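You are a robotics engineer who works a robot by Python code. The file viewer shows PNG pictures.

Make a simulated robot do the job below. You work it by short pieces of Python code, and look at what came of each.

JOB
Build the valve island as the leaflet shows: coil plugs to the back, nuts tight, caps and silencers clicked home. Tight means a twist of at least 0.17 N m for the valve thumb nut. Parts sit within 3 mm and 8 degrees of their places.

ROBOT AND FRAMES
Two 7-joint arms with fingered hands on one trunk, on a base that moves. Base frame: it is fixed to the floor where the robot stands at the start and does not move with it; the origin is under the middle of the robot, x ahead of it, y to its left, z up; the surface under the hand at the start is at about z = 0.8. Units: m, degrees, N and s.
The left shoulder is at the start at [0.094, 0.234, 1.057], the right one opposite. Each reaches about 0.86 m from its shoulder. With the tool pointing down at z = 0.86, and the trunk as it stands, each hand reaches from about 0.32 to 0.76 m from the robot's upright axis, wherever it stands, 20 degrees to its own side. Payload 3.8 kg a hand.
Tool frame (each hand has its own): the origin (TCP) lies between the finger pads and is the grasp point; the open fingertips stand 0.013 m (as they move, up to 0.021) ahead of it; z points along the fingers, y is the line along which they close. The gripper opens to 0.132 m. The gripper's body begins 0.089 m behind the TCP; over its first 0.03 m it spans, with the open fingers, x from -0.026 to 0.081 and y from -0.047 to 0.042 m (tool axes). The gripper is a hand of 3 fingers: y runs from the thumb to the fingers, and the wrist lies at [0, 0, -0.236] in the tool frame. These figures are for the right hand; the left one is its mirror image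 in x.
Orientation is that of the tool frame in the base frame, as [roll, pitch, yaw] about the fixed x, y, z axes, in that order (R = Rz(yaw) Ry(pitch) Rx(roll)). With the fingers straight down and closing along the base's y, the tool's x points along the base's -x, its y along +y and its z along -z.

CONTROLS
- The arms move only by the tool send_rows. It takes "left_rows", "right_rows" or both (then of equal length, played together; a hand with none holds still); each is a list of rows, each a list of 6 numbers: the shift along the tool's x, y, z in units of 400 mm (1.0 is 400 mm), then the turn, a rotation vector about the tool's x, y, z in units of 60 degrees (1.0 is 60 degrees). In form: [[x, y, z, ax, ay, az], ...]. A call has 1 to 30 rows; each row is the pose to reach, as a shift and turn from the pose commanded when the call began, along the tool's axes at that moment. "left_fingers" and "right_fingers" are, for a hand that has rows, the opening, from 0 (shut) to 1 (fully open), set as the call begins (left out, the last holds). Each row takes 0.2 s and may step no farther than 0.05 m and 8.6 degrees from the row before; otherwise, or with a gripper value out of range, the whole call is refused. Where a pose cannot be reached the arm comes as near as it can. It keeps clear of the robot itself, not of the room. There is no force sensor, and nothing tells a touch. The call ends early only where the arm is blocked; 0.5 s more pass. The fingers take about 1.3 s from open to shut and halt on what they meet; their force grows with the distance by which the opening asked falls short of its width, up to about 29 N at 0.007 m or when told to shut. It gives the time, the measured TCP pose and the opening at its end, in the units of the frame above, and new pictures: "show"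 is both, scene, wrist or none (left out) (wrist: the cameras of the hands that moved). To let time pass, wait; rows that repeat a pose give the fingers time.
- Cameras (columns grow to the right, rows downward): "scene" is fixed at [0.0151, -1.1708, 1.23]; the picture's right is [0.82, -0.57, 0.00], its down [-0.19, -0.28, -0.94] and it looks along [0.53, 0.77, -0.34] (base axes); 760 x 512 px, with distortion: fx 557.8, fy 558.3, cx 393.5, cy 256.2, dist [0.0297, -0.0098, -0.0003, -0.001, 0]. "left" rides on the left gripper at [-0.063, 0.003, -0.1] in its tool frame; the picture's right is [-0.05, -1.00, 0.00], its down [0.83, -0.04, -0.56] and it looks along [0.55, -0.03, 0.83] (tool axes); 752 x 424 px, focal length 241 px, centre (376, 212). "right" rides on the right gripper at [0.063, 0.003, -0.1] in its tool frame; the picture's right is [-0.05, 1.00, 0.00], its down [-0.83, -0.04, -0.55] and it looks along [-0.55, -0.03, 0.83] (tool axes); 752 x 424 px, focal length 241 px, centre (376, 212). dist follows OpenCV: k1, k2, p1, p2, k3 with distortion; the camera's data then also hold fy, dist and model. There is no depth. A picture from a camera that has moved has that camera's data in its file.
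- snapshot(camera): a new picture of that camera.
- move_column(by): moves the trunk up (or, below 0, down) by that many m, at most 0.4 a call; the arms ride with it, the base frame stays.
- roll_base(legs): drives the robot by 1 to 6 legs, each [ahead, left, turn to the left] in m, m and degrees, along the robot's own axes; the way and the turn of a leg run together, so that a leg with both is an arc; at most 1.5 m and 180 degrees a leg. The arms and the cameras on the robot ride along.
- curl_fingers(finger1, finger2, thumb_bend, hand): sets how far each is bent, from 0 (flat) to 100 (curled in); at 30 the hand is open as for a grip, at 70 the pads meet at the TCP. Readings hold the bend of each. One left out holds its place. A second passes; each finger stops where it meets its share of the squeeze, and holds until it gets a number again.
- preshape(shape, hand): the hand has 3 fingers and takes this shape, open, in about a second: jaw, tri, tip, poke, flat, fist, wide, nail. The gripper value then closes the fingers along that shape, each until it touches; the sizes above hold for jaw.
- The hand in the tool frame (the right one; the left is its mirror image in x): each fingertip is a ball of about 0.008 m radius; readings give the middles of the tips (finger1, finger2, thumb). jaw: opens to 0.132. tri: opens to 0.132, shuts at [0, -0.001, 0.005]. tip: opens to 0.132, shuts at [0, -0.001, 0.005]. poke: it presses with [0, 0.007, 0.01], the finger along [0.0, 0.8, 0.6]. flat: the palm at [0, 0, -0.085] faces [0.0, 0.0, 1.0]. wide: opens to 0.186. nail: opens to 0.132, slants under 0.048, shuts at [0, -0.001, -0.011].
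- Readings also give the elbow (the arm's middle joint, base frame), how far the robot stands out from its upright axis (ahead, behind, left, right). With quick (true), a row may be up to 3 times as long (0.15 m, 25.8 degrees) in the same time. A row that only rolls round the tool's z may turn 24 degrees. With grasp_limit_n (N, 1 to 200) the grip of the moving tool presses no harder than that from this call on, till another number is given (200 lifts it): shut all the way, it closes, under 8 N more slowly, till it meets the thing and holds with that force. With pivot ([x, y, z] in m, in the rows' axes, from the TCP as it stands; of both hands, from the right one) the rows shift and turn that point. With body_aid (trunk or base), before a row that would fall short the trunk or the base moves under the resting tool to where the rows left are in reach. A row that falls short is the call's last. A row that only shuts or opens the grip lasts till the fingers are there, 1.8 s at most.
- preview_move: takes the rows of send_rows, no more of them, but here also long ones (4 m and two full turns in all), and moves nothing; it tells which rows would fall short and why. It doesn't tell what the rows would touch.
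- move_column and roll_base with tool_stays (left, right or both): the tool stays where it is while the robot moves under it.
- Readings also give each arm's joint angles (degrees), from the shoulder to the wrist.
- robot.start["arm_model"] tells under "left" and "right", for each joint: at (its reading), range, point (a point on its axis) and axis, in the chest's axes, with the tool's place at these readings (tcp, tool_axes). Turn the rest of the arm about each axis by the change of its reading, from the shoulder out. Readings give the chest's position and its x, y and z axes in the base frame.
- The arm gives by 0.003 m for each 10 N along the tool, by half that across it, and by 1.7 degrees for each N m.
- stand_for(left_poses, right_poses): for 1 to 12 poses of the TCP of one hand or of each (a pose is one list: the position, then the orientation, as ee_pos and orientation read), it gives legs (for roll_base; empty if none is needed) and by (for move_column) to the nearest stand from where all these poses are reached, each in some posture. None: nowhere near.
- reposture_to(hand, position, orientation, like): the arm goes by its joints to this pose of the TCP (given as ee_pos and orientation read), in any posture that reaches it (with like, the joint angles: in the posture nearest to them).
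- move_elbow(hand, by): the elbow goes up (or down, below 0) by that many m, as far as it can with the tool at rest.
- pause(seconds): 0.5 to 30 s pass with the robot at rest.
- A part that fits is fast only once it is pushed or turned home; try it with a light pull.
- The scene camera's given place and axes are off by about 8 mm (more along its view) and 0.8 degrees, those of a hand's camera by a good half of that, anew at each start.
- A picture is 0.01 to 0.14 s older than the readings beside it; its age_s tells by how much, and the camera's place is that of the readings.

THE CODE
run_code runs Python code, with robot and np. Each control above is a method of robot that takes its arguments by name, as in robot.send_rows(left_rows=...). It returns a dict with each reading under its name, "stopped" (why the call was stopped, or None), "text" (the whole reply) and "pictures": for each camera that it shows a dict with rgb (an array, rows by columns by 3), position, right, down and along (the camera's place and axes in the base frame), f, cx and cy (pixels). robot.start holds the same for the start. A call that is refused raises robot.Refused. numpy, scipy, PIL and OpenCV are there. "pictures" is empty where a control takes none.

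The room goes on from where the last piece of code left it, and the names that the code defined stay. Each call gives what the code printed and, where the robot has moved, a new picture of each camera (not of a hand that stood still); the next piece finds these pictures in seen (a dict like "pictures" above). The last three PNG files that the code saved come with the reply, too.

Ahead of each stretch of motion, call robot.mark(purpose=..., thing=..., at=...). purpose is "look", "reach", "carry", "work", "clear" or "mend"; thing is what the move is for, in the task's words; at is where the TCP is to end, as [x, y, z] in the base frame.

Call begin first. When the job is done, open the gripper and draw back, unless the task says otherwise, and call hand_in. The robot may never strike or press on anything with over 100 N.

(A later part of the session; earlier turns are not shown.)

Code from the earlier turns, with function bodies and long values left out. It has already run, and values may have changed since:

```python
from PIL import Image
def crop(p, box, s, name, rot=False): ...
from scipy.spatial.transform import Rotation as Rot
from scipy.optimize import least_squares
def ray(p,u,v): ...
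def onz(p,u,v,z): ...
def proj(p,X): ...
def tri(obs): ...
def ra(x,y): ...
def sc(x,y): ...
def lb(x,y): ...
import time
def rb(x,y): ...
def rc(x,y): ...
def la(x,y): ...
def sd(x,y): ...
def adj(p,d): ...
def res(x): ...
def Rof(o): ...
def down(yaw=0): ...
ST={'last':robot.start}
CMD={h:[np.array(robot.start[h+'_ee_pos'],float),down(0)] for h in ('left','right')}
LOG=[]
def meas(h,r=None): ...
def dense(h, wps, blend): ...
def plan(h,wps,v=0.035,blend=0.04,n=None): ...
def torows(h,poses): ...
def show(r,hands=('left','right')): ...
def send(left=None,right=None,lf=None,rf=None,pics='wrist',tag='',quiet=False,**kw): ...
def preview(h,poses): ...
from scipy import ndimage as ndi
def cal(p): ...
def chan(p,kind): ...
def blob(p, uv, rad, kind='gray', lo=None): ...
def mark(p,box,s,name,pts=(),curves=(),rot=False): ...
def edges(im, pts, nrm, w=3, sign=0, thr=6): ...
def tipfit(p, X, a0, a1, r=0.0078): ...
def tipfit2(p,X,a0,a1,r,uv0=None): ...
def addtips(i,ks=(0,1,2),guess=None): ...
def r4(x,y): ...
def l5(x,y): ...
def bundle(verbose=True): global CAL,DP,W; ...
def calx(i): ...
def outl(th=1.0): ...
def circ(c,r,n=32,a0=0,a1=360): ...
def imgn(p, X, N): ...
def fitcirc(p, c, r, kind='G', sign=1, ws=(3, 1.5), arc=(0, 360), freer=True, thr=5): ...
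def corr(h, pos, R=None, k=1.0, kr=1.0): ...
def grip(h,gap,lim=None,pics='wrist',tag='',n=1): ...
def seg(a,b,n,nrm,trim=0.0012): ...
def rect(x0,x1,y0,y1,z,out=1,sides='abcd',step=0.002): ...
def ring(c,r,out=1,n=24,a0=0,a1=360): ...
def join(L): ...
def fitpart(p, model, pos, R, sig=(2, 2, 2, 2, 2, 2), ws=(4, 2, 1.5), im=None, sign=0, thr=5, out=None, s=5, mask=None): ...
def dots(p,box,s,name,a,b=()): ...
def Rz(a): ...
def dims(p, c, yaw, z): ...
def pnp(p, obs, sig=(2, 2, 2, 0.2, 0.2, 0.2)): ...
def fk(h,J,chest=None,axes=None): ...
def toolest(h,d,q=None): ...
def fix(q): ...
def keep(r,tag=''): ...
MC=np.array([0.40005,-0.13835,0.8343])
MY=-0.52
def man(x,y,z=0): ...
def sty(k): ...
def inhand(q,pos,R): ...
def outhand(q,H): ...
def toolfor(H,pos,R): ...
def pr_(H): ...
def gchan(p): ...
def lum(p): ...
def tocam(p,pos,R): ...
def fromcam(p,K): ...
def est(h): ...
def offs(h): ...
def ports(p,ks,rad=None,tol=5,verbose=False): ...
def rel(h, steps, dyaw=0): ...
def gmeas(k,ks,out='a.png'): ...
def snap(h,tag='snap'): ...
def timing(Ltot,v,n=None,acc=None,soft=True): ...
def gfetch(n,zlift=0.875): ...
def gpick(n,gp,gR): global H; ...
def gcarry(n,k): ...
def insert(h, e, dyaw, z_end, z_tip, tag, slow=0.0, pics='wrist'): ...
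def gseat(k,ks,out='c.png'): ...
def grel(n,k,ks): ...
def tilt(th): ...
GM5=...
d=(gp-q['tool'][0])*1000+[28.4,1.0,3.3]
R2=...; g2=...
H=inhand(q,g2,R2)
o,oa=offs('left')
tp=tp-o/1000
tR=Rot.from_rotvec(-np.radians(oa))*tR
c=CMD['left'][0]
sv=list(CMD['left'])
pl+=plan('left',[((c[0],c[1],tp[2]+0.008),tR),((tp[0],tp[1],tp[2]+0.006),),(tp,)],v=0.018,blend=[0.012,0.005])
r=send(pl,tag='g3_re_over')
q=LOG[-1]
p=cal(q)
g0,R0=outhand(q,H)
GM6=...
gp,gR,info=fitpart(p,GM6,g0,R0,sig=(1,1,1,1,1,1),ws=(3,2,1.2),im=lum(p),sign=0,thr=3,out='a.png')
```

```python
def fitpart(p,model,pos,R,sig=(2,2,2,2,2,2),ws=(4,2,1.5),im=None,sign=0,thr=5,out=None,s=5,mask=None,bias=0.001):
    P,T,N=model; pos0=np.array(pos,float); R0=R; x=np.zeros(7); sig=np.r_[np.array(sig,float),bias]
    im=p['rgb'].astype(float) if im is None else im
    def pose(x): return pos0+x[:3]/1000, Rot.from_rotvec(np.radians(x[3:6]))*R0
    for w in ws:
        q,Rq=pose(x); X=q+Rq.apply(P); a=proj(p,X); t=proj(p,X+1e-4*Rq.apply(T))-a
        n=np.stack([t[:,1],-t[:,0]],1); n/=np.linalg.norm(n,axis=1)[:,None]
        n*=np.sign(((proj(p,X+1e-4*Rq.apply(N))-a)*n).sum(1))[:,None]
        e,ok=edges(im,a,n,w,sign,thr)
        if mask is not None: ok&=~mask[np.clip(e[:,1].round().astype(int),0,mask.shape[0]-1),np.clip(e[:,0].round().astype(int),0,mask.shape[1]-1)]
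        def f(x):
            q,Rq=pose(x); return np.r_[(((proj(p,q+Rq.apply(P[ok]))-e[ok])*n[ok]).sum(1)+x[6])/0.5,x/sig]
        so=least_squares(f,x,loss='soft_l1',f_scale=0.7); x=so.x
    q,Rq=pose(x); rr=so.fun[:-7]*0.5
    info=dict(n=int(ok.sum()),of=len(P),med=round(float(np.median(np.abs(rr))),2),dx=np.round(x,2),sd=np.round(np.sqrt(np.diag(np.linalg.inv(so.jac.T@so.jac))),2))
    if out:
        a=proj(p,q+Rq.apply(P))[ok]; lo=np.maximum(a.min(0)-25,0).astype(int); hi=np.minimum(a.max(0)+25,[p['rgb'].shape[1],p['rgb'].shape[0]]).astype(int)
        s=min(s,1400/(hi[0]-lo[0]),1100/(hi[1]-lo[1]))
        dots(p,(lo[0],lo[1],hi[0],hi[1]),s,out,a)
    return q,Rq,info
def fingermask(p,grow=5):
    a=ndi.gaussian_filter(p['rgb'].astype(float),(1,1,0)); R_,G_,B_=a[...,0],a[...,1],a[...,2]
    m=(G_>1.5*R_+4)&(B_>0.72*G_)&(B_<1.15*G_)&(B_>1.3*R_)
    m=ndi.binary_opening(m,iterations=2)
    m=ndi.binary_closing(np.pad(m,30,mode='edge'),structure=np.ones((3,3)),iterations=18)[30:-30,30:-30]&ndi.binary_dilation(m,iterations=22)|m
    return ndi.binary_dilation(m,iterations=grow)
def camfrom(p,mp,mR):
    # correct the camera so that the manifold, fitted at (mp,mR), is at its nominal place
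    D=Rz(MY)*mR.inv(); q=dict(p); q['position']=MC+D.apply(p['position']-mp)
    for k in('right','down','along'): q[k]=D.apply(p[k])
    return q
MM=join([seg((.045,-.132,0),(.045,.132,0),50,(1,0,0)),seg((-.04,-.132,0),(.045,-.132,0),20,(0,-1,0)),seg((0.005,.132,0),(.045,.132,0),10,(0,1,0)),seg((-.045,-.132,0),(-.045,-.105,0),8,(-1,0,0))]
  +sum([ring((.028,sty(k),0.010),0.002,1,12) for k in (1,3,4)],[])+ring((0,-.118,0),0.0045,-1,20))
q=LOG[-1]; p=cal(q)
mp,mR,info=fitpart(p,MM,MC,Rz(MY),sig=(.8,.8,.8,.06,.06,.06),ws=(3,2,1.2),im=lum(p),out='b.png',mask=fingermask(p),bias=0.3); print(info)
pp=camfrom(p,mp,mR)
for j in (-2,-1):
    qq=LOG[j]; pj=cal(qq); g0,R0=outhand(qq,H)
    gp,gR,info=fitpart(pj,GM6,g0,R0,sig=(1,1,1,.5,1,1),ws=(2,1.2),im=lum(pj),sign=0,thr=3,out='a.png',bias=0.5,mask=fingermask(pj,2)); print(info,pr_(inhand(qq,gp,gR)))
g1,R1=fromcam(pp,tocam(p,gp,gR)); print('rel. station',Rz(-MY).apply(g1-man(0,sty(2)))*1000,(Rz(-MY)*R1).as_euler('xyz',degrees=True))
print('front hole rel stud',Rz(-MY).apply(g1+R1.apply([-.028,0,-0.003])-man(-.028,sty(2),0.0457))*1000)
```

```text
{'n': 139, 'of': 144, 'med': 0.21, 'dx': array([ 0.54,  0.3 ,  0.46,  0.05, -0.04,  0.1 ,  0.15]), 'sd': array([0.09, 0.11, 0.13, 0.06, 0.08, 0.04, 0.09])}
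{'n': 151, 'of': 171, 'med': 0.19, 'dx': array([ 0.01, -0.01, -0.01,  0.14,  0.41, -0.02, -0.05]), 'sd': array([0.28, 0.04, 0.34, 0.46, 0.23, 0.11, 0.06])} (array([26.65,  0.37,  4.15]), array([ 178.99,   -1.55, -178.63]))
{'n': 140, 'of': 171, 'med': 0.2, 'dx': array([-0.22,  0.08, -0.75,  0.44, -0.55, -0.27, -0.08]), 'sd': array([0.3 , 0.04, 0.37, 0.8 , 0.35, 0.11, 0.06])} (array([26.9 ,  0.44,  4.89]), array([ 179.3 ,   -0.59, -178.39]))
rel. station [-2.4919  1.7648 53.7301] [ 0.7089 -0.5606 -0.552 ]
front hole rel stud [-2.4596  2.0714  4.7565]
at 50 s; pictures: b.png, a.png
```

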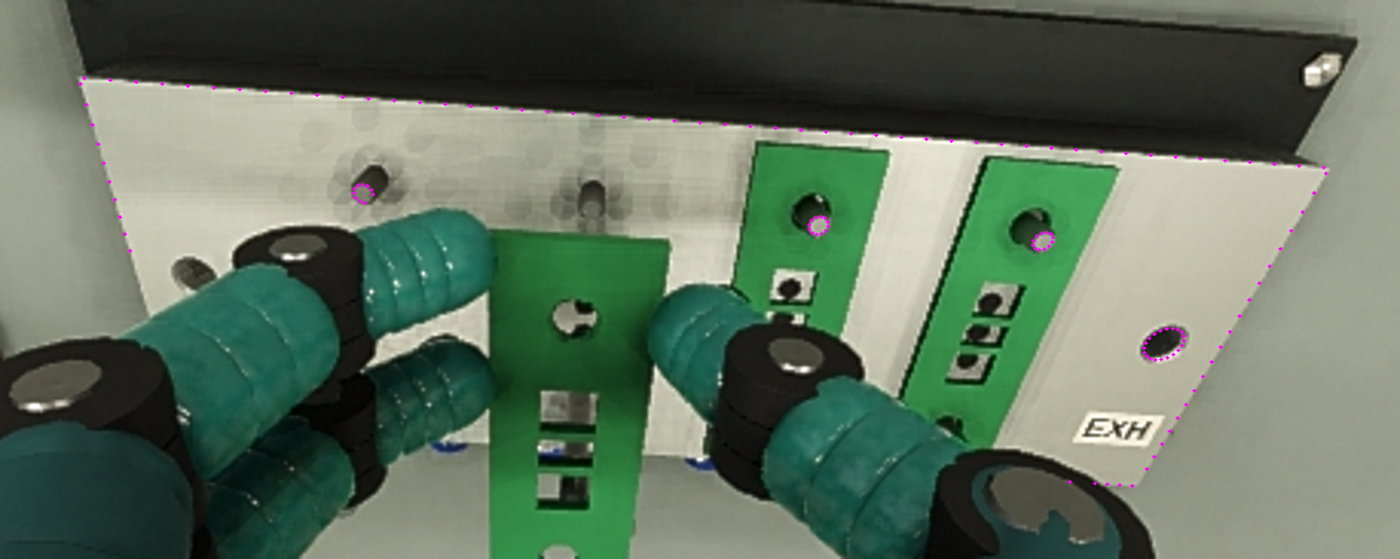

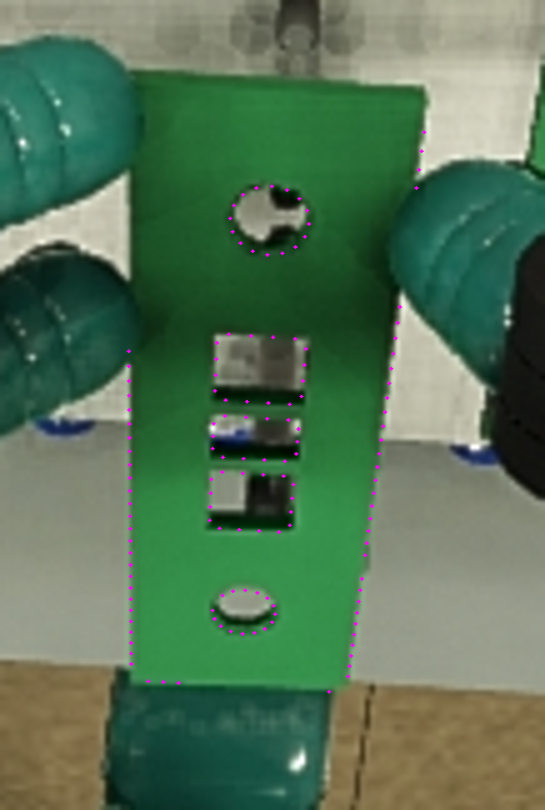

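```python
send(rel('left',[(1.6,-1.1,-0.3),(2.3,-1.55,-1.2),(2.3,-1.55,-3.5),(2.3,-1.55,-6.5),(2.3,-1.55,-9.5),(2.3,-1.55,-11.5)],0.55),tag='g3_re_on'); print(offs('left'))
def gm2():
    q=LOG[-1]; p=cal(q)
    mp,mR,info=fitpart(p,MM,MC,Rz(MY),sig=(.8,.8,.8,.06,.06,.06),ws=(3,2,1.2),im=lum(p),mask=fingermask(p),bias=0.3); print(info)
    pp=camfrom(p,mp,mR); g0,R0=outhand(q,H)
    gp,gR,info=fitpart(p,GM6,g0,R0,sig=(1,1,1,.5,1,1),ws=(3,2,1.2),im=lum(p),sign=0,thr=3,out='a.png',bias=0.5,mask=fingermask(p,2)); print(info,pr_(inhand(q,gp,gR)))
    g1,R1=fromcam(pp,tocam(p,gp,gR)); e=Rz(-MY).apply(g1-man(0,sty(2)))*1000; print('rel. station',e,(Rz(-MY)*R1).as_euler('xyz',degrees=True)); return e
e=gm2(); crop(LOG[-1],(320,150,420,310),7,'b.png')
```

```text
left pos [ 0.4298 -0.1136  0.8815] ori [178.6, 1.2, -178.9] err mm [1.8 1.9 0.4] deg [ 0.09  0.15 -0.18] gap 0.0201 J [130.7, 23.9, -78.6, 87.8, -79.3, 89.4, 3.1]
t 51.6 stopped None chest [0.0473, 0.0005, 1.048]
(array([1.8759, 1.5051, 0.8355]), array([ 0.0786,  0.1442, -0.2004]))
{'n': 126, 'of': 144, 'med': 0.2, 'dx': array([ 1.03,  0.72,  0.16,  0.03, -0.03,  0.01,  0.1 ]), 'sd': array([0.1 , 0.11, 0.12, 0.05, 0.08, 0.03, 0.11])}
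{'n': 49, 'of': 171, 'med': 0.35, 'dx': array([-2.26, -0.13, -1.88, -0.  ,  0.08,  1.19, -0.01]), 'sd': array([0.61, 0.08, 0.77, 0.49, 0.58, 0.26, 0.11])} (array([28.96,  0.25,  5.96]), array([ 178.88,   -1.24, -179.85]))
rel. station [-0.0711 -0.6864 40.3902] [0.2704 0.0487 1.4141]
at 52 s; pictures: scene, left, a.png, b.png
```

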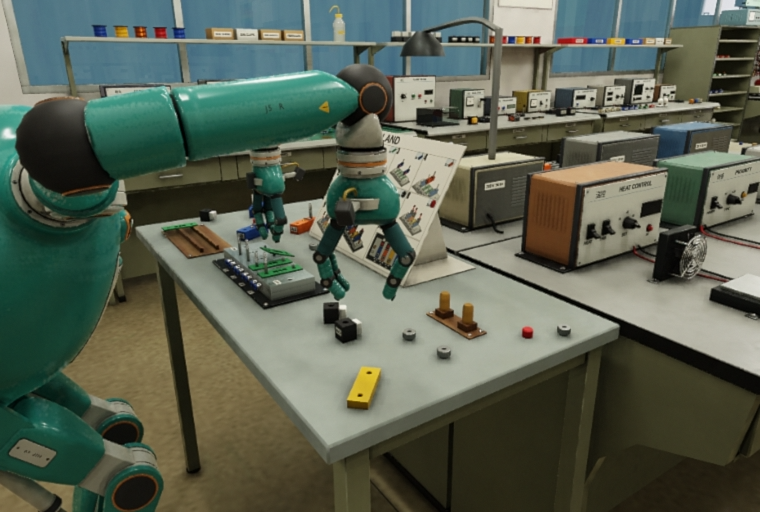

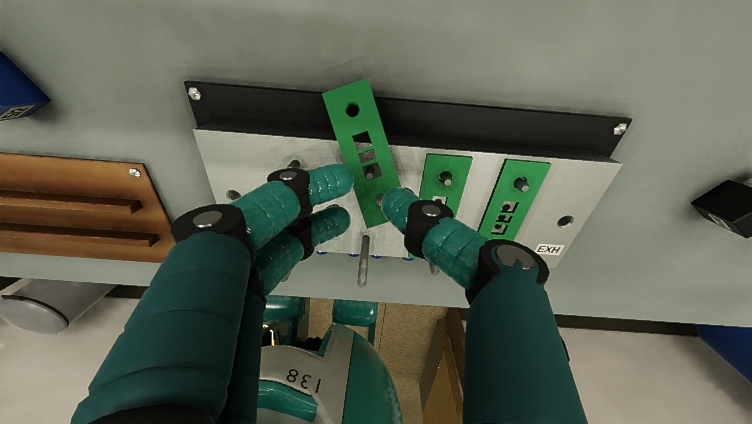

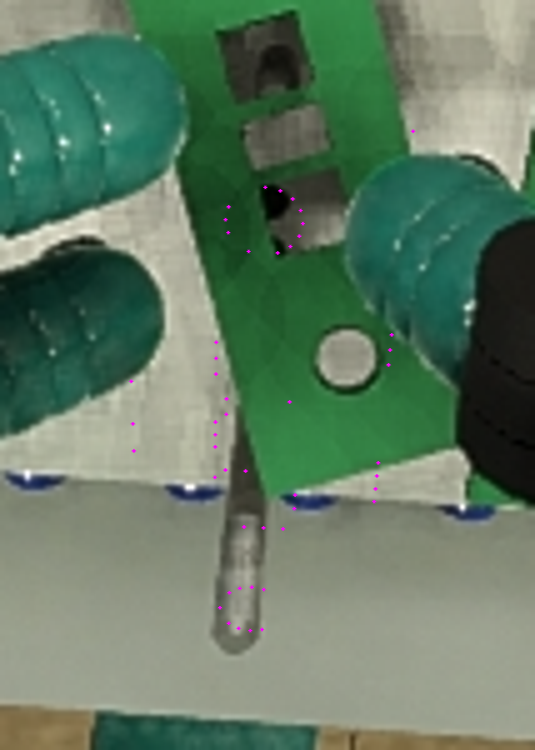

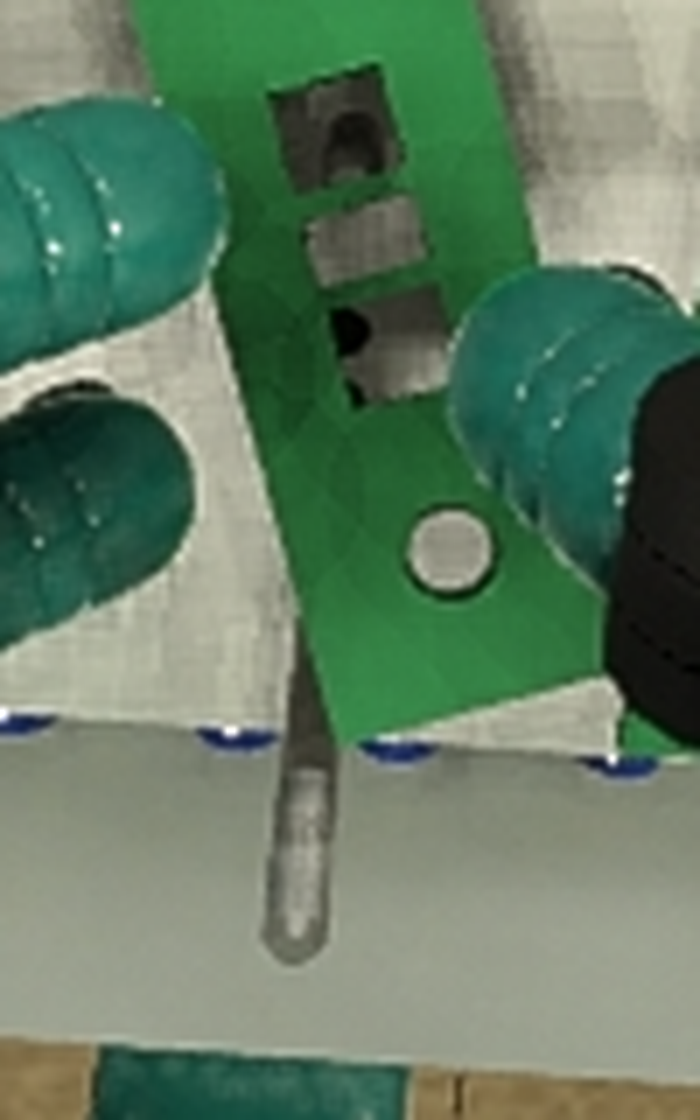

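```python
time.sleep(1.0)
q=snap('left'); qs=snap('scene')
Image.fromarray(q['rgb']).save('a.png'); crop(q,(250,40,500,290),4,'b.png'); crop(qs,(200,215,340,315),8,'c.png')
```

```text
at 52 s; pictures: a.png, b.png, c.png
```

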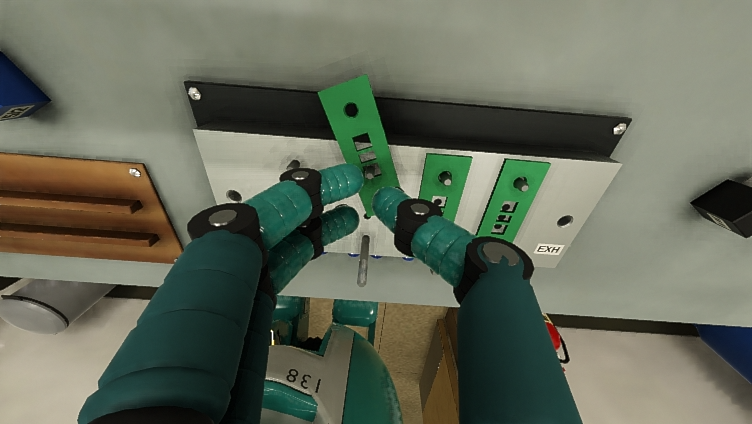

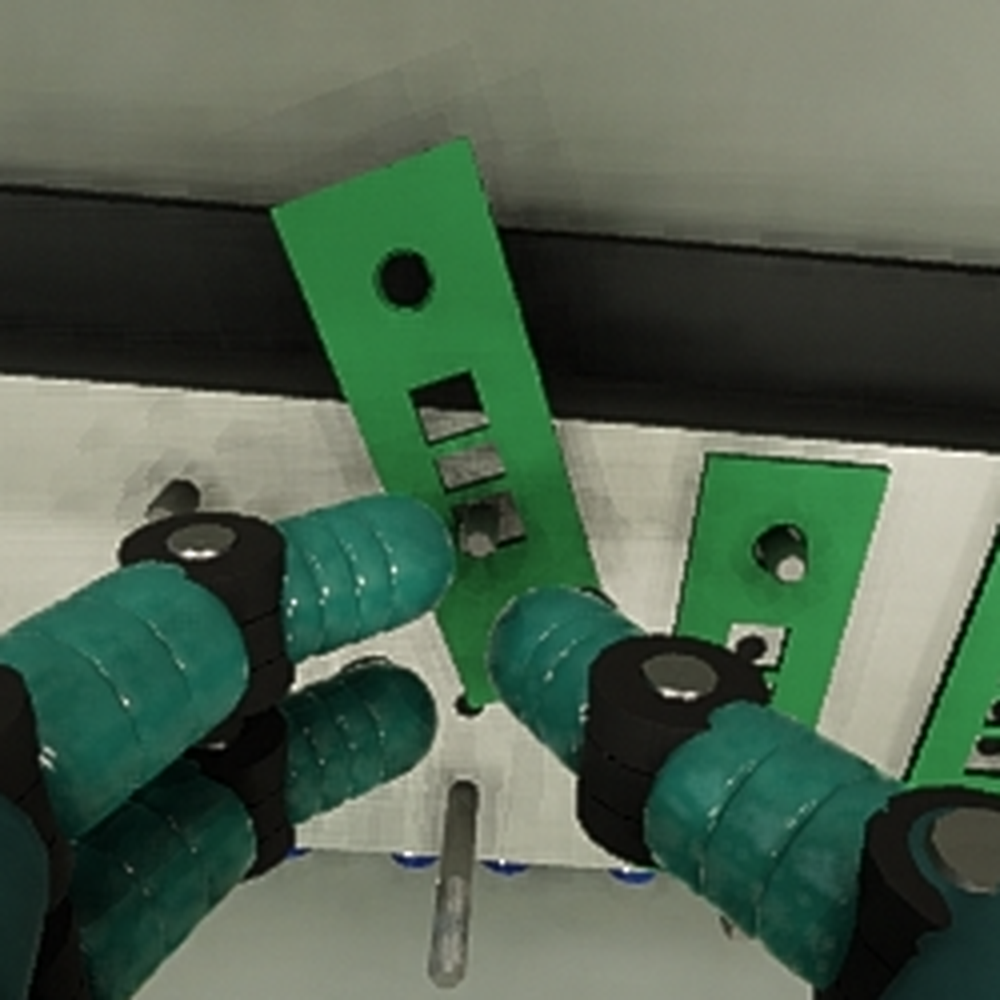

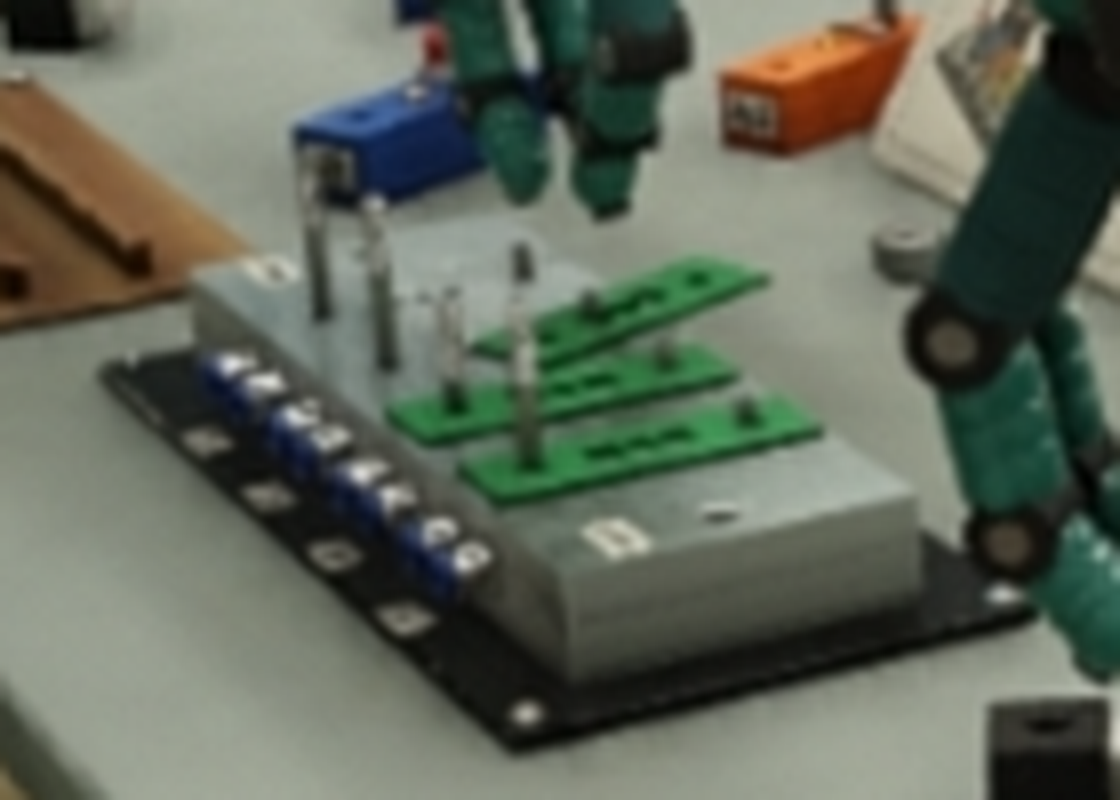

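```python
q=LOG[-2]; p=cal(q)
mp,mR,info=fitpart(p,MM,MC,Rz(MY),sig=(.8,.8,.8,.06,.06,.06),ws=(3,2,1.2),im=lum(p),mask=fingermask(p),bias=0.3); pp=camfrom(p,mp,mR)
f=lambda x,y:onz(pp,250+x/4-.5,40+y/4-.5,0.8373)
A,B,Cc=f(405,279),f(470,467),f(272,210); print(A,B,Cc,f(468,137))
yaw=np.degrees(np.arctan2(*(A-B)[1::-1])); print(yaw)
GM7=join(rect(-.01,.040,-.014,.014,0,sides='ab')+rect(-.042,.042,-.013,.013,0,sides='d')+rect(-.003,.003,-.0047,.0047,0,-1)+rect(.0052,.014,-.0047,.0047,0,-1)+ring((.028,0,0),.0039,-1,16))
gp,gR,info=fitpart(pp,GM7,B,Rz(yaw),sig=(2,2,3,3,5,3),ws=(3,2,1.2),im=lum(p),sign=0,thr=3,out='a.png',mask=fingermask(p,2)); print(gp,gR.as_euler('xyz',degrees=True),info)
yaw=gR.as_euler('xyz',degrees=True)[2]; G=gp+gR.apply([0.027,0,0]); print(G)
c=CMD['left'][0]
pl=plan('left',[((c[0]+0.01,c[1],0.9),down(-30)),((G[0],G[1],0.895),down(-120)),((G[0],G[1],0.88),down(yaw-180)),((G[0],G[1],0.84),),((G[0],G[1],0.9),),((0.427,-0.114,0.9),down(-180.5)),((0.427,-0.114,0.846),)],v=0.06)
print(len(pl)); preview('left',pl)
```

```text
[ 0.4641 -0.1021  0.8373] [ 0.4379 -0.1123  0.8373] [ 0.4715 -0.0841  0.8373] [ 0.4818 -0.1101  0.8373]
21.237546190214402
[ 0.4378 -0.1122  0.8356] [ 3.2431 -3.9616 21.1869] {'n': 100, 'of': 109, 'med': 0.25, 'dx': array([-0.07,  0.07, -1.72,  4.46, -2.52,  0.06,  0.  ]), 'sd': array([0.13, 0.09, 0.52, 2.38, 2.11, 0.29, 0.  ])}
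[ 0.4629 -0.1025  0.8374]
23
left hand would fall short: row 18 (row 18: joint 7 at its end (1 is at the shoulder); short by 0.009 m and 5.0 degrees; another posture of the arm reaches the last pose; with body_aid the robot looks for a place from which the rows are in reach)
left fingertips at the last pose, as now bent (base frame): [[0.415, -0.124, 0.842], [0.439, -0.126, 0.842], [0.427, -0.104, 0.843]]
at 52 s; pictures: scene, left, a.png
```

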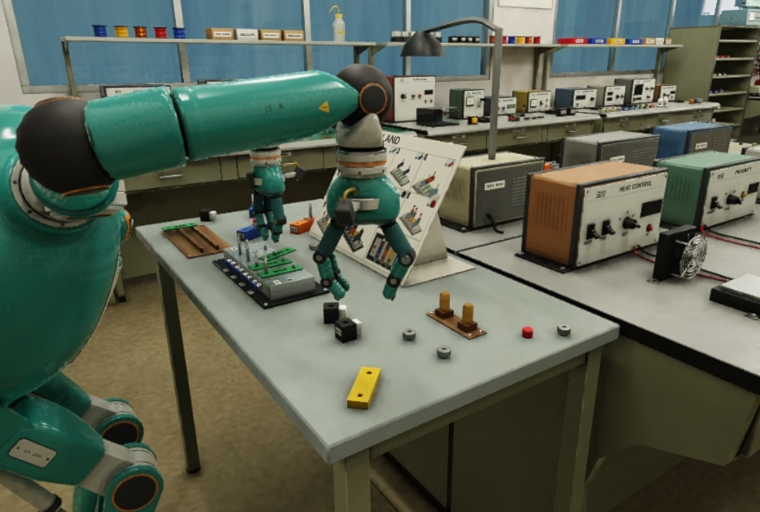

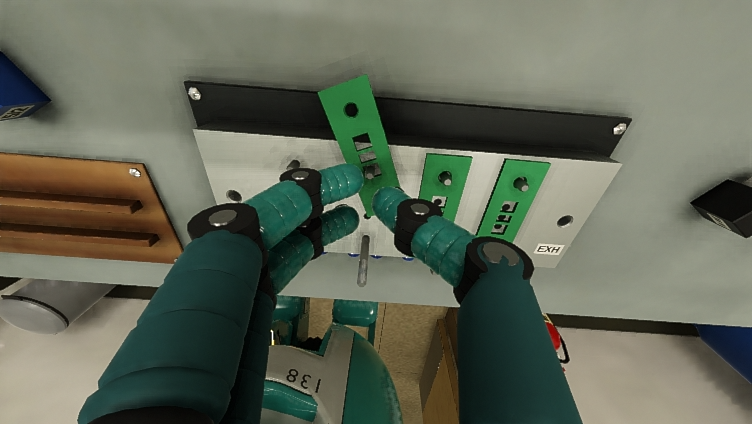

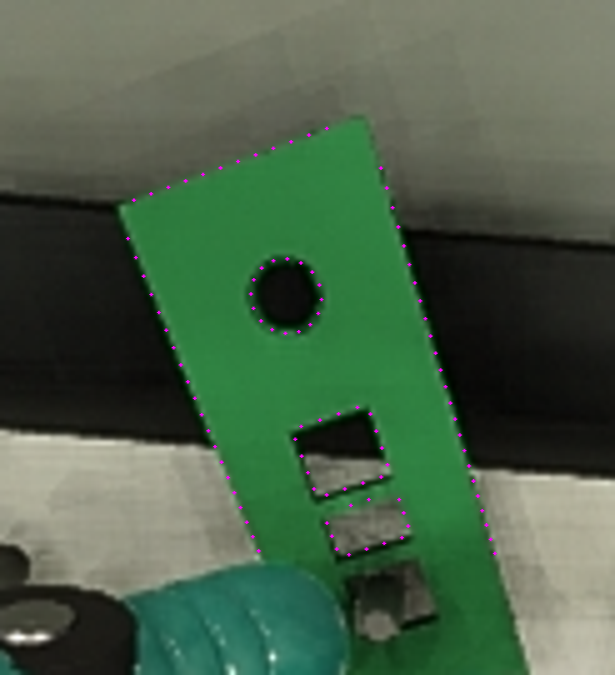

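```python
PIN=man(.028,sty(2))
def swing(f,z):
    psi=25*(1-f)-0.5*f; F=PIN[:2]+np.array([0.0258,0.037*(1-f)+0.026*f])
    t=F+Rz(psi).apply([0.012,-0.026,0])[:2]
    return np.r_[t,z],down(psi)*tilt(0.8)
t0,R0=swing(0,0.854); print(t0)
robot.mark(purpose='mend',thing='fallen gasket 3: straighten and regrip',at=[0.4663,-0.1146,0.841])
c=CMD['left'][0]; o=np.array([0.0018,0.0008,0.001])
pl=plan('left',[((t0[0]-o[0],t0[1]-o[1],0.88),R0),(t0-o,)],v=0.03,blend=0.02)
r=send(pl,lf=0.037,tag='g3_re2_pre',grasp_limit_n=8); print(offs('left'),r['left_fingertips'])
q=LOG[-1]; p=cal(q)
gp,gR,info=fitpart(p,GM5,(0.4378,-0.1122,0.8373),Rz(21.2),sig=(2,2,.6,.1,.1,2),ws=(4,2,1.2),im=lum(p),sign=0,thr=3,out='a.png',mask=fingermask(p,2),bias=0.3); print(gp,gR.as_euler('xyz',degrees=True),info)
mp,mR,info=fitpart(p,MM,MC,Rz(MY),sig=(.8,.8,.8,.06,.06,.06),ws=(3,2,1.2),im=lum(p),mask=fingermask(p),bias=0.3,out='b.png'); print(info)
print('tool',q['tool'][0],q['tool'][1].as_euler('xyz',degrees=True))
```

```text
[ 0.4759 -0.0961  0.854 ]
left pos [ 0.4741 -0.0972  0.8531] ori [178.9, 0.0, -155.2] err mm [-0.  -0.3  0.1] deg [ 0.27  0.13 -0.2 ] gap 0.0369 J [127.4, 25.3, -81.3, 81.2, -80.2, 87.2, 17.8]
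t 54.4 stopped None chest [0.0473, 0.0005, 1.048]
(array([ 0.7687, -0.18  ,  0.497 ]), array([ 0.2561,  0.0421, -0.1758])) [[-0.0116, 0.0263, 0.0048], [0.0119, 0.0266, 0.0057], [0.0002, -0.028, 0.0035]]
[ 0.4384 -0.112   0.836 ] [-0.0072 -0.0728 21.3966] {'n': 121, 'of': 126, 'med': 0.21, 'dx': array([ 0.61,  0.22, -1.28,  0.02, -0.07,  0.2 ,  0.32]), 'sd': array([0.42, 0.17, 0.56, 0.11, 0.16, 0.1 , 0.1 ])}
{'n': 46, 'of': 144, 'med': 0.16, 'dx': array([ 1.21,  0.3 ,  0.9 , -0.04, -0.  , -0.03,  0.11]), 'sd': array([0.15, 0.13, 0.13, 0.08, 0.06, 0.06, 0.12])}
tool [ 0.4755 -0.0974  0.8537] [ 178.9665    0.0814 -155.1286]
at 54 s; pictures: scene, left, a.png, b.png
```

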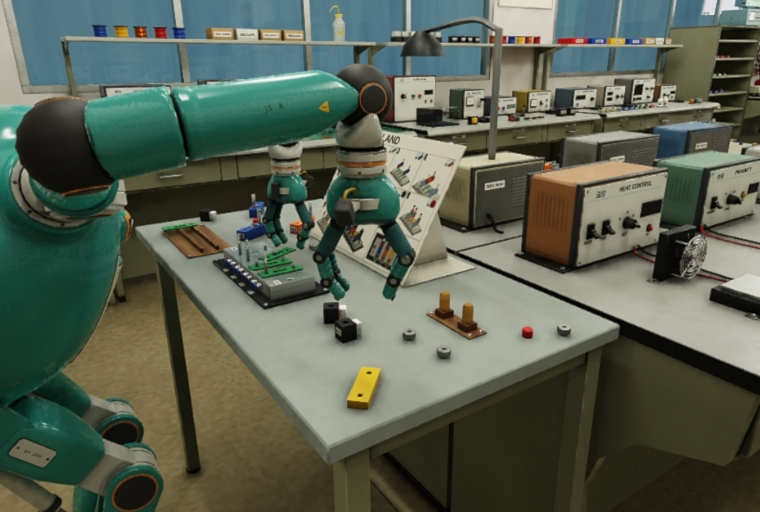

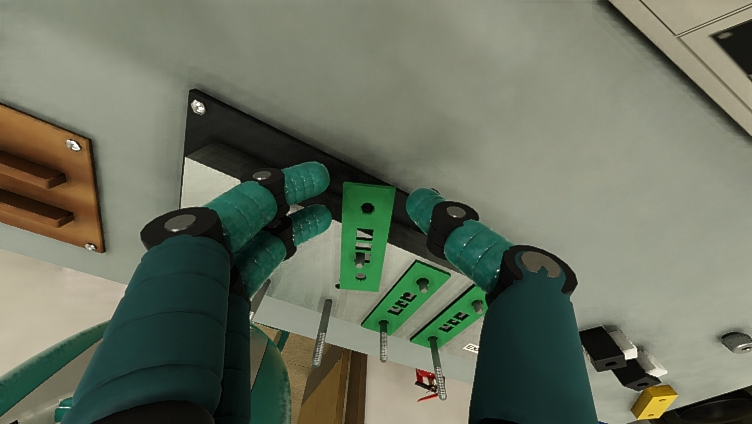

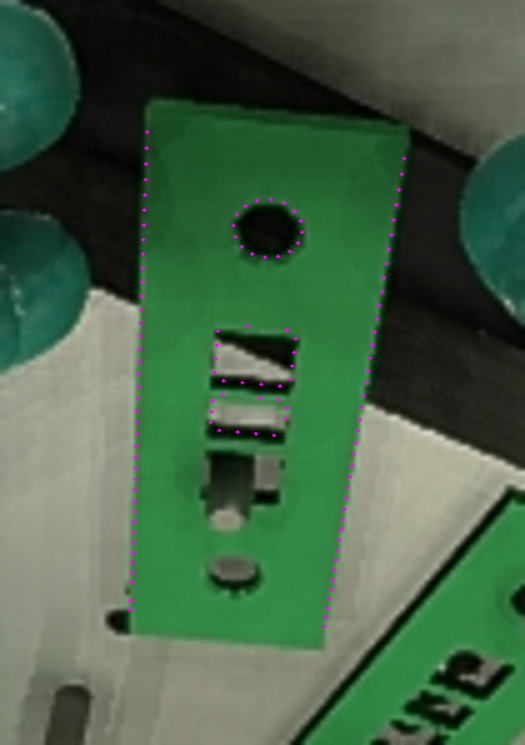

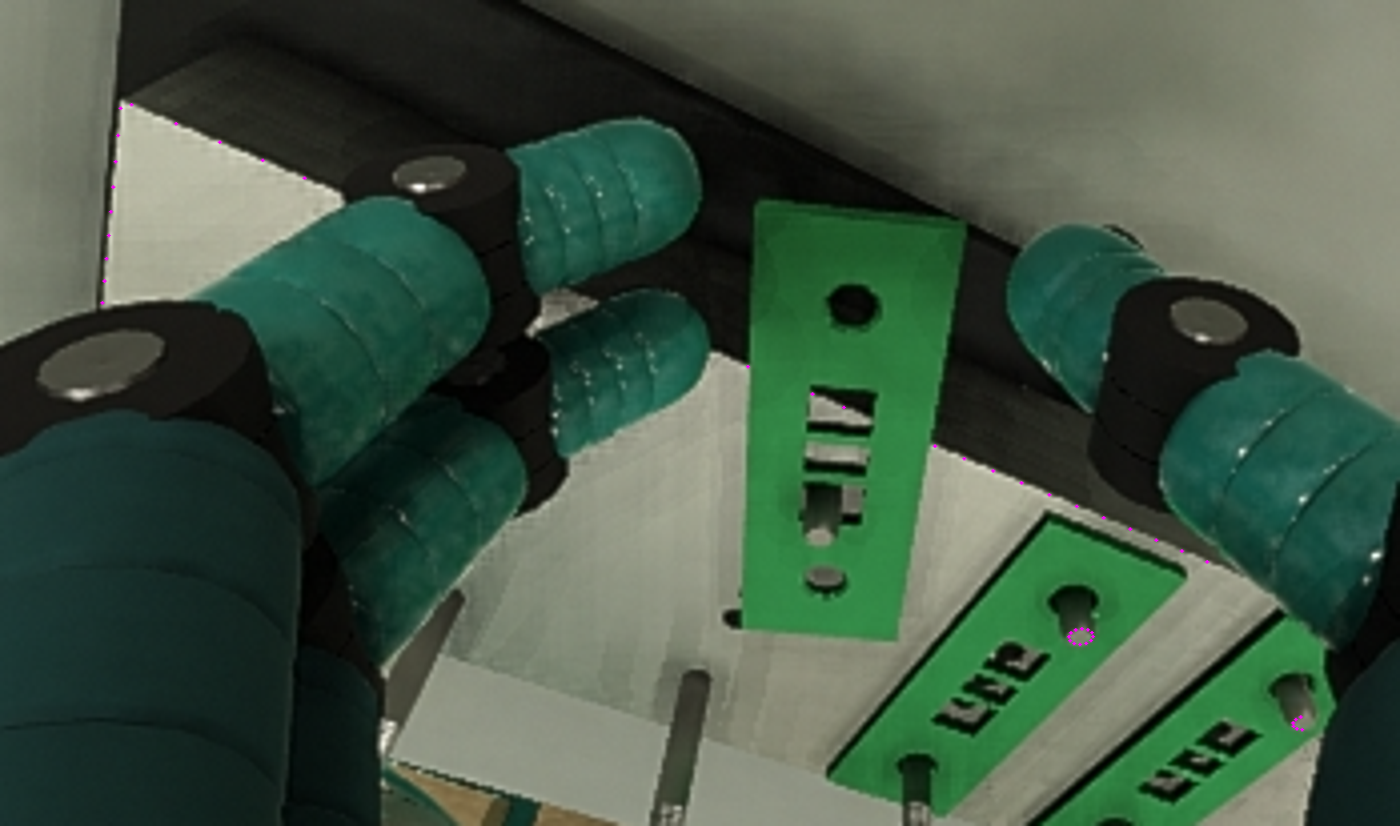

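```python
o=np.array([0.0002,-0.0006,0])
def sw(f,z): t,R=swing(f,z); return (t-o,R)
pl=[sw(0,0.849),sw(0,0.8435),sw(0,0.8408),sw(0.04,0.8402)]+[sw(f,0.8402) for f in (0.18,0.38,0.6,0.8,0.94,1.0)]
r=send(pl,tag='g3_re2_low'); print(offs('left'),r['left_fingertips'])
def look2(guess,yaw,sig=(2,2,.3,.1,.1,3),mod=None):
    q=LOG[-1]; p=cal(q)
    mp,mR,info=fitpart(p,MM,MC,Rz(MY),sig=(.8,.8,.5,.06,.06,.06),ws=(3,2,1.2),im=lum(p),mask=fingermask(p),bias=0.3); print(info)
    pp=camfrom(p,mp,mR)
    gp,gR,info=fitpart(pp,mod or GM8,guess,Rz(yaw),sig=sig,ws=(5,3,2,1.2),im=lum(p),sign=0,thr=3,out='a.png',mask=fingermask(p,2),bias=0.1); print(gp,gR.as_euler('xyz',degrees=True),info)
    Hh=inhand(q,*fromcam(p,tocam(pp,gp,gR))); print('in hand',pr_(Hh)); print('tool true',q['tool'][0]-(mp-MC))
    return gp,gR,Hh
GM8=join(rect(-.040,.040,-.014,.014,0,sides='ab')+rect(-.042,.042,-.013,.013,0,sides='c')+rect(-.003,.003,-.0047,.0047,0,-1,sides='abd')+rect(.0052,.014,-.0047,.0047,0,-1,sides='abd')+ring((.028,0,0),.0039,-1,16)+ring((-.028,0,0),.0039,-1,16))
gp,gR,Hh=look2((0.438,-0.1145,0.8373),4)
```

```text
left pos [ 0.4656 -0.1134  0.8408] ori [179.3, -0.3, 179.5] err mm [-0.   0.7  0.6] deg [-0.1  0.3  0. ] gap 0.0369 J [126.0, 22.4, -80.6, 80.5, -82.2, 86.9, -5.7]
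t 56.7 stopped None chest [0.0473, 0.0005, 1.048]
(array([-0.191 ,  0.5589,  0.5418]), array([-0.0843,  0.2867, -0.055 ])) [[-0.0116, 0.0263, 0.0048], [0.0119, 0.0266, 0.0057], [0.0002, -0.028, 0.0035]]
{'n': 62, 'of': 144, 'med': 0.32, 'dx': array([ 0.76,  0.05,  0.34,  0.  , -0.33, -0.01,  0.28]), 'sd': array([0.19, 0.15, 0.2 , 0.05, 0.29, 0.05, 0.12])}
[ 0.4383 -0.1148  0.8386] [ 0.0051  0.0533 10.7066] {'n': 94, 'of': 147, 'med': 0.16, 'dx': array([ 0.26, -0.3 ,  1.33, -0.  ,  0.05,  6.71, -0.17]), 'sd': array([0.47, 0.05, 0.48, 0.1 , 0.14, 0.1 , 0.12])}
in hand (array([26.84, -1.03,  1.92]), array([179.24,   0.42, 168.7 ]))
tool true [ 0.4651 -0.1141  0.8406]
at 57 s; pictures: scene, left, a.png
```

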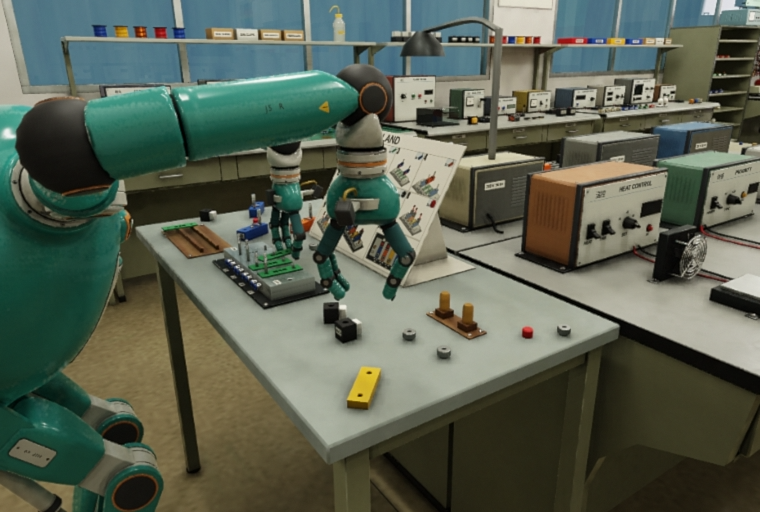

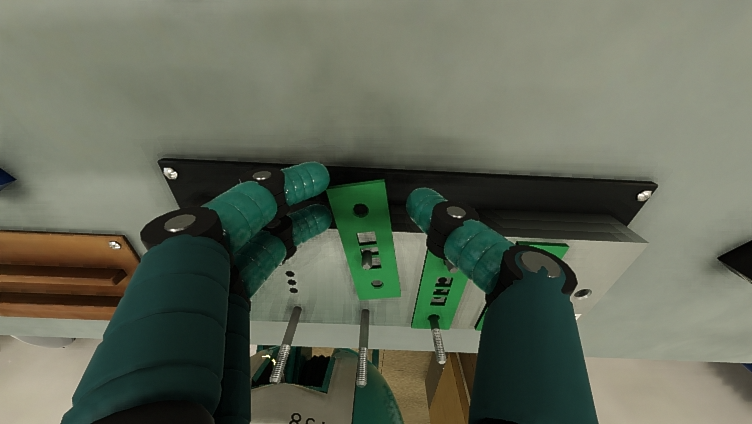

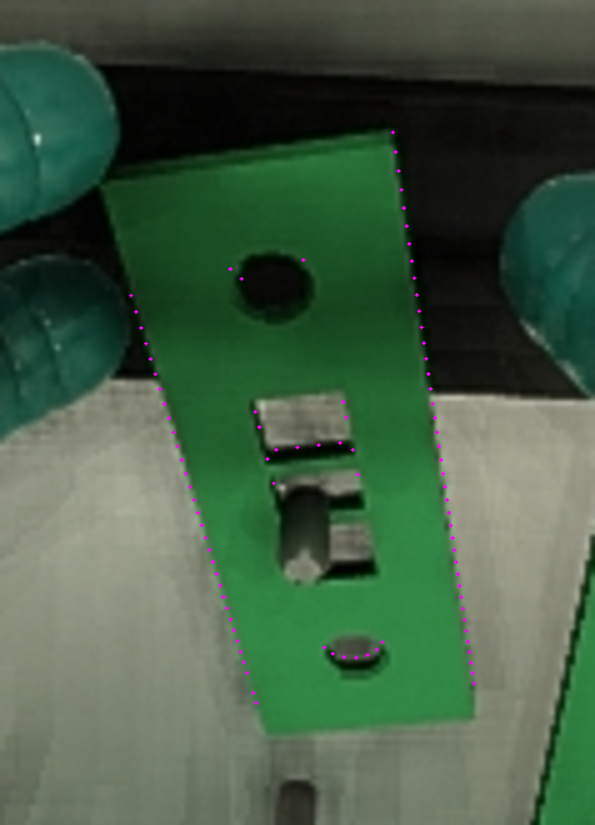

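```python
q=LOG[-1]; p=cal(q)
A=onz(p,360.5,210.5,0.8373); B=onz(p,376.5,284,0.8373); print(A,B,np.linalg.norm(A-B))
gp,gR,Hh=look2((A+B)/2-[0.0007,0,0],np.degrees(np.arctan2(*(A-B)[1::-1])))
print('corners',gp+gR.apply([.042,.014,0]),gp+gR.apply([.042,-.014,0]))
crop(q,(280,150,460,320),7,'b.png')
```

```text
[ 0.4608 -0.1105  0.8373] [ 0.4056 -0.1206  0.8373] 0.056116375657385864
{'n': 62, 'of': 144, 'med': 0.32, 'dx': array([ 0.76,  0.05,  0.34,  0.  , -0.33, -0.01,  0.28]), 'sd': array([0.19, 0.15, 0.2 , 0.05, 0.29, 0.05, 0.12])}
[ 0.4335 -0.1156  0.8379] [ 0.0136  0.0389 10.6047] {'n': 141, 'of': 147, 'med': 0.19, 'dx': array([ 1.05, -0.03,  0.55,  0.01,  0.04,  0.24, -0.02]), 'sd': array([0.25, 0.04, 0.28, 0.1 , 0.11, 0.1 , 0.07])}
in hand (array([31.57, -1.86,  2.73]), array([179.25,   0.43, 168.8 ]))
tool true [ 0.4651 -0.1141  0.8406]
corners [ 0.4722 -0.0941  0.8378] [ 0.4774 -0.1216  0.8378]
at 57 s; pictures: a.png, b.png
```

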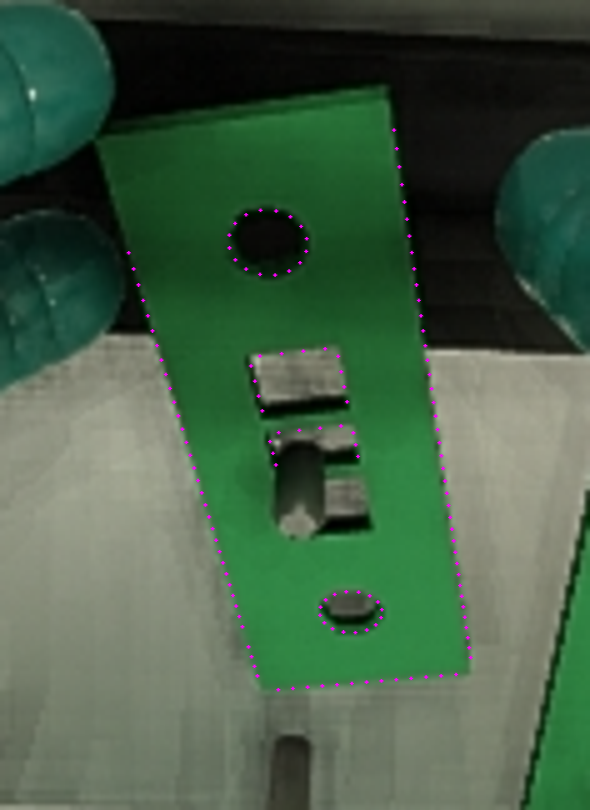

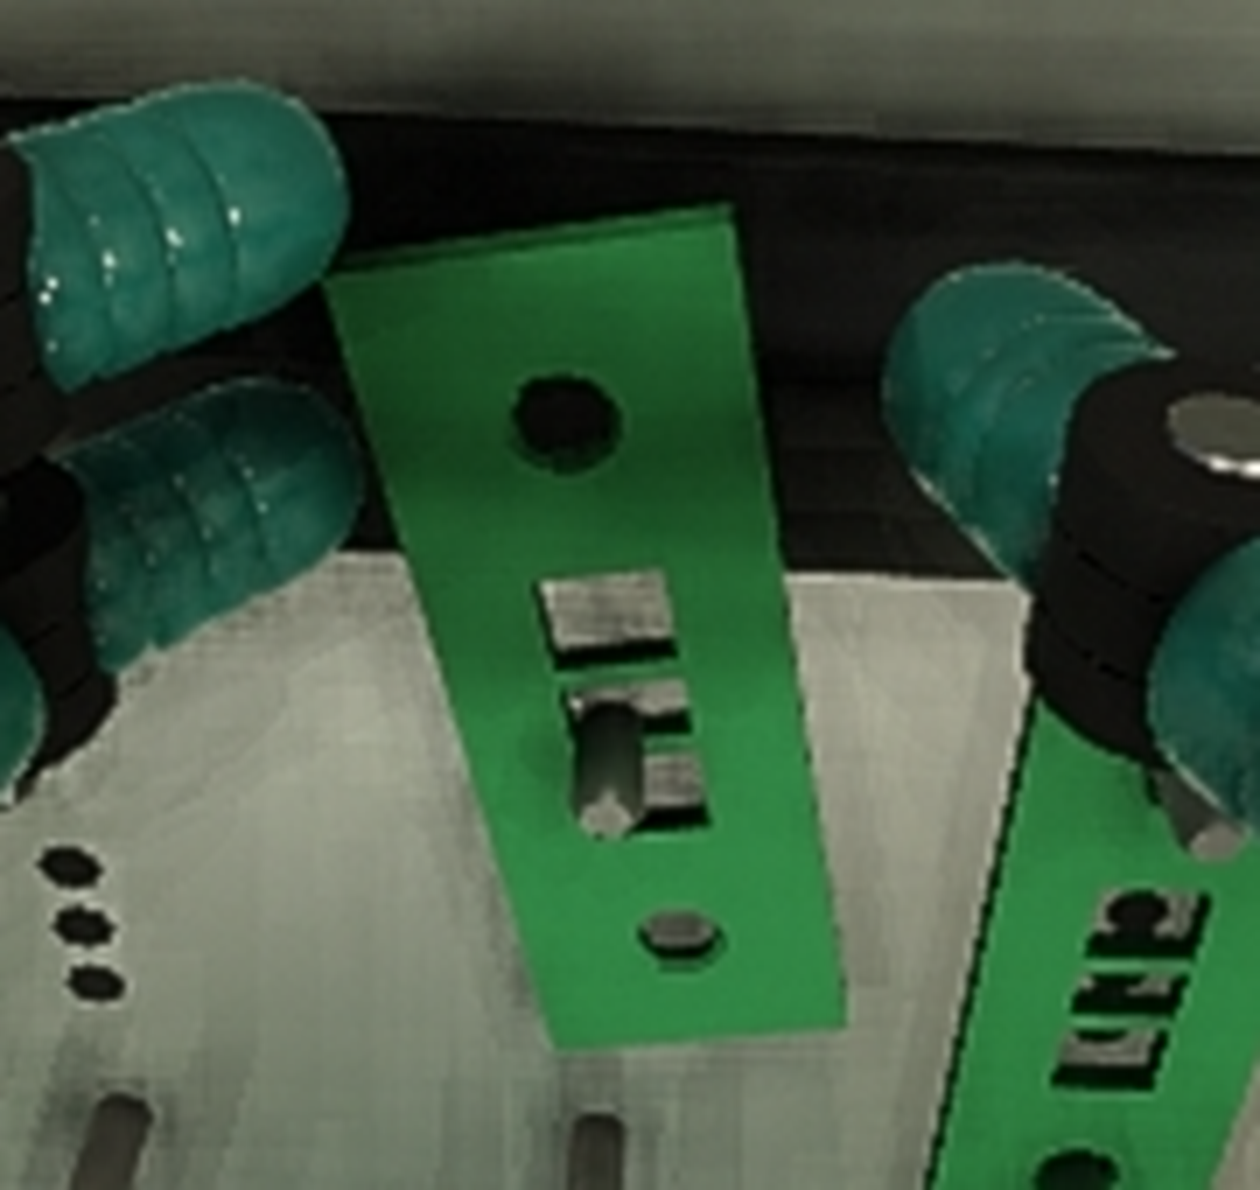

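```python
send(rel('left',[(0.4,0,0)]),pics=None,grasp_limit_n=4)
r=robot.curl_fingers(finger1=56,finger2=72,thumb_bend=72,hand='left'); ST['last']=r; print(r['left_fingertips'],r['left_bend'],r['left_finger_gap'])
q=snap('left','g3_pinch')
p=cal(q); crop(q,(280,150,460,320),6,'b.png')
```

```text
left pos [ 0.4664 -0.1142  0.8418] ori [179.3, -0.2, 179.6] err mm [ 0.4 -0.1  1.6] deg [-0.1  0.2  0.1] gap 0.0369 J [126.0, 22.5, -80.6, 80.2, -82.2, 86.9, -5.9]
t 57.1 stopped None chest [0.0473, 0.0005, 1.048]
[[-0.0117, 0.0308, 0.0049], [0.0121, 0.0214, 0.0059], [0.0, -0.0196, 0.0056]] [56.0, 62.0, 65.0] 0.037
at 58 s; pictures: scene, b.png
```

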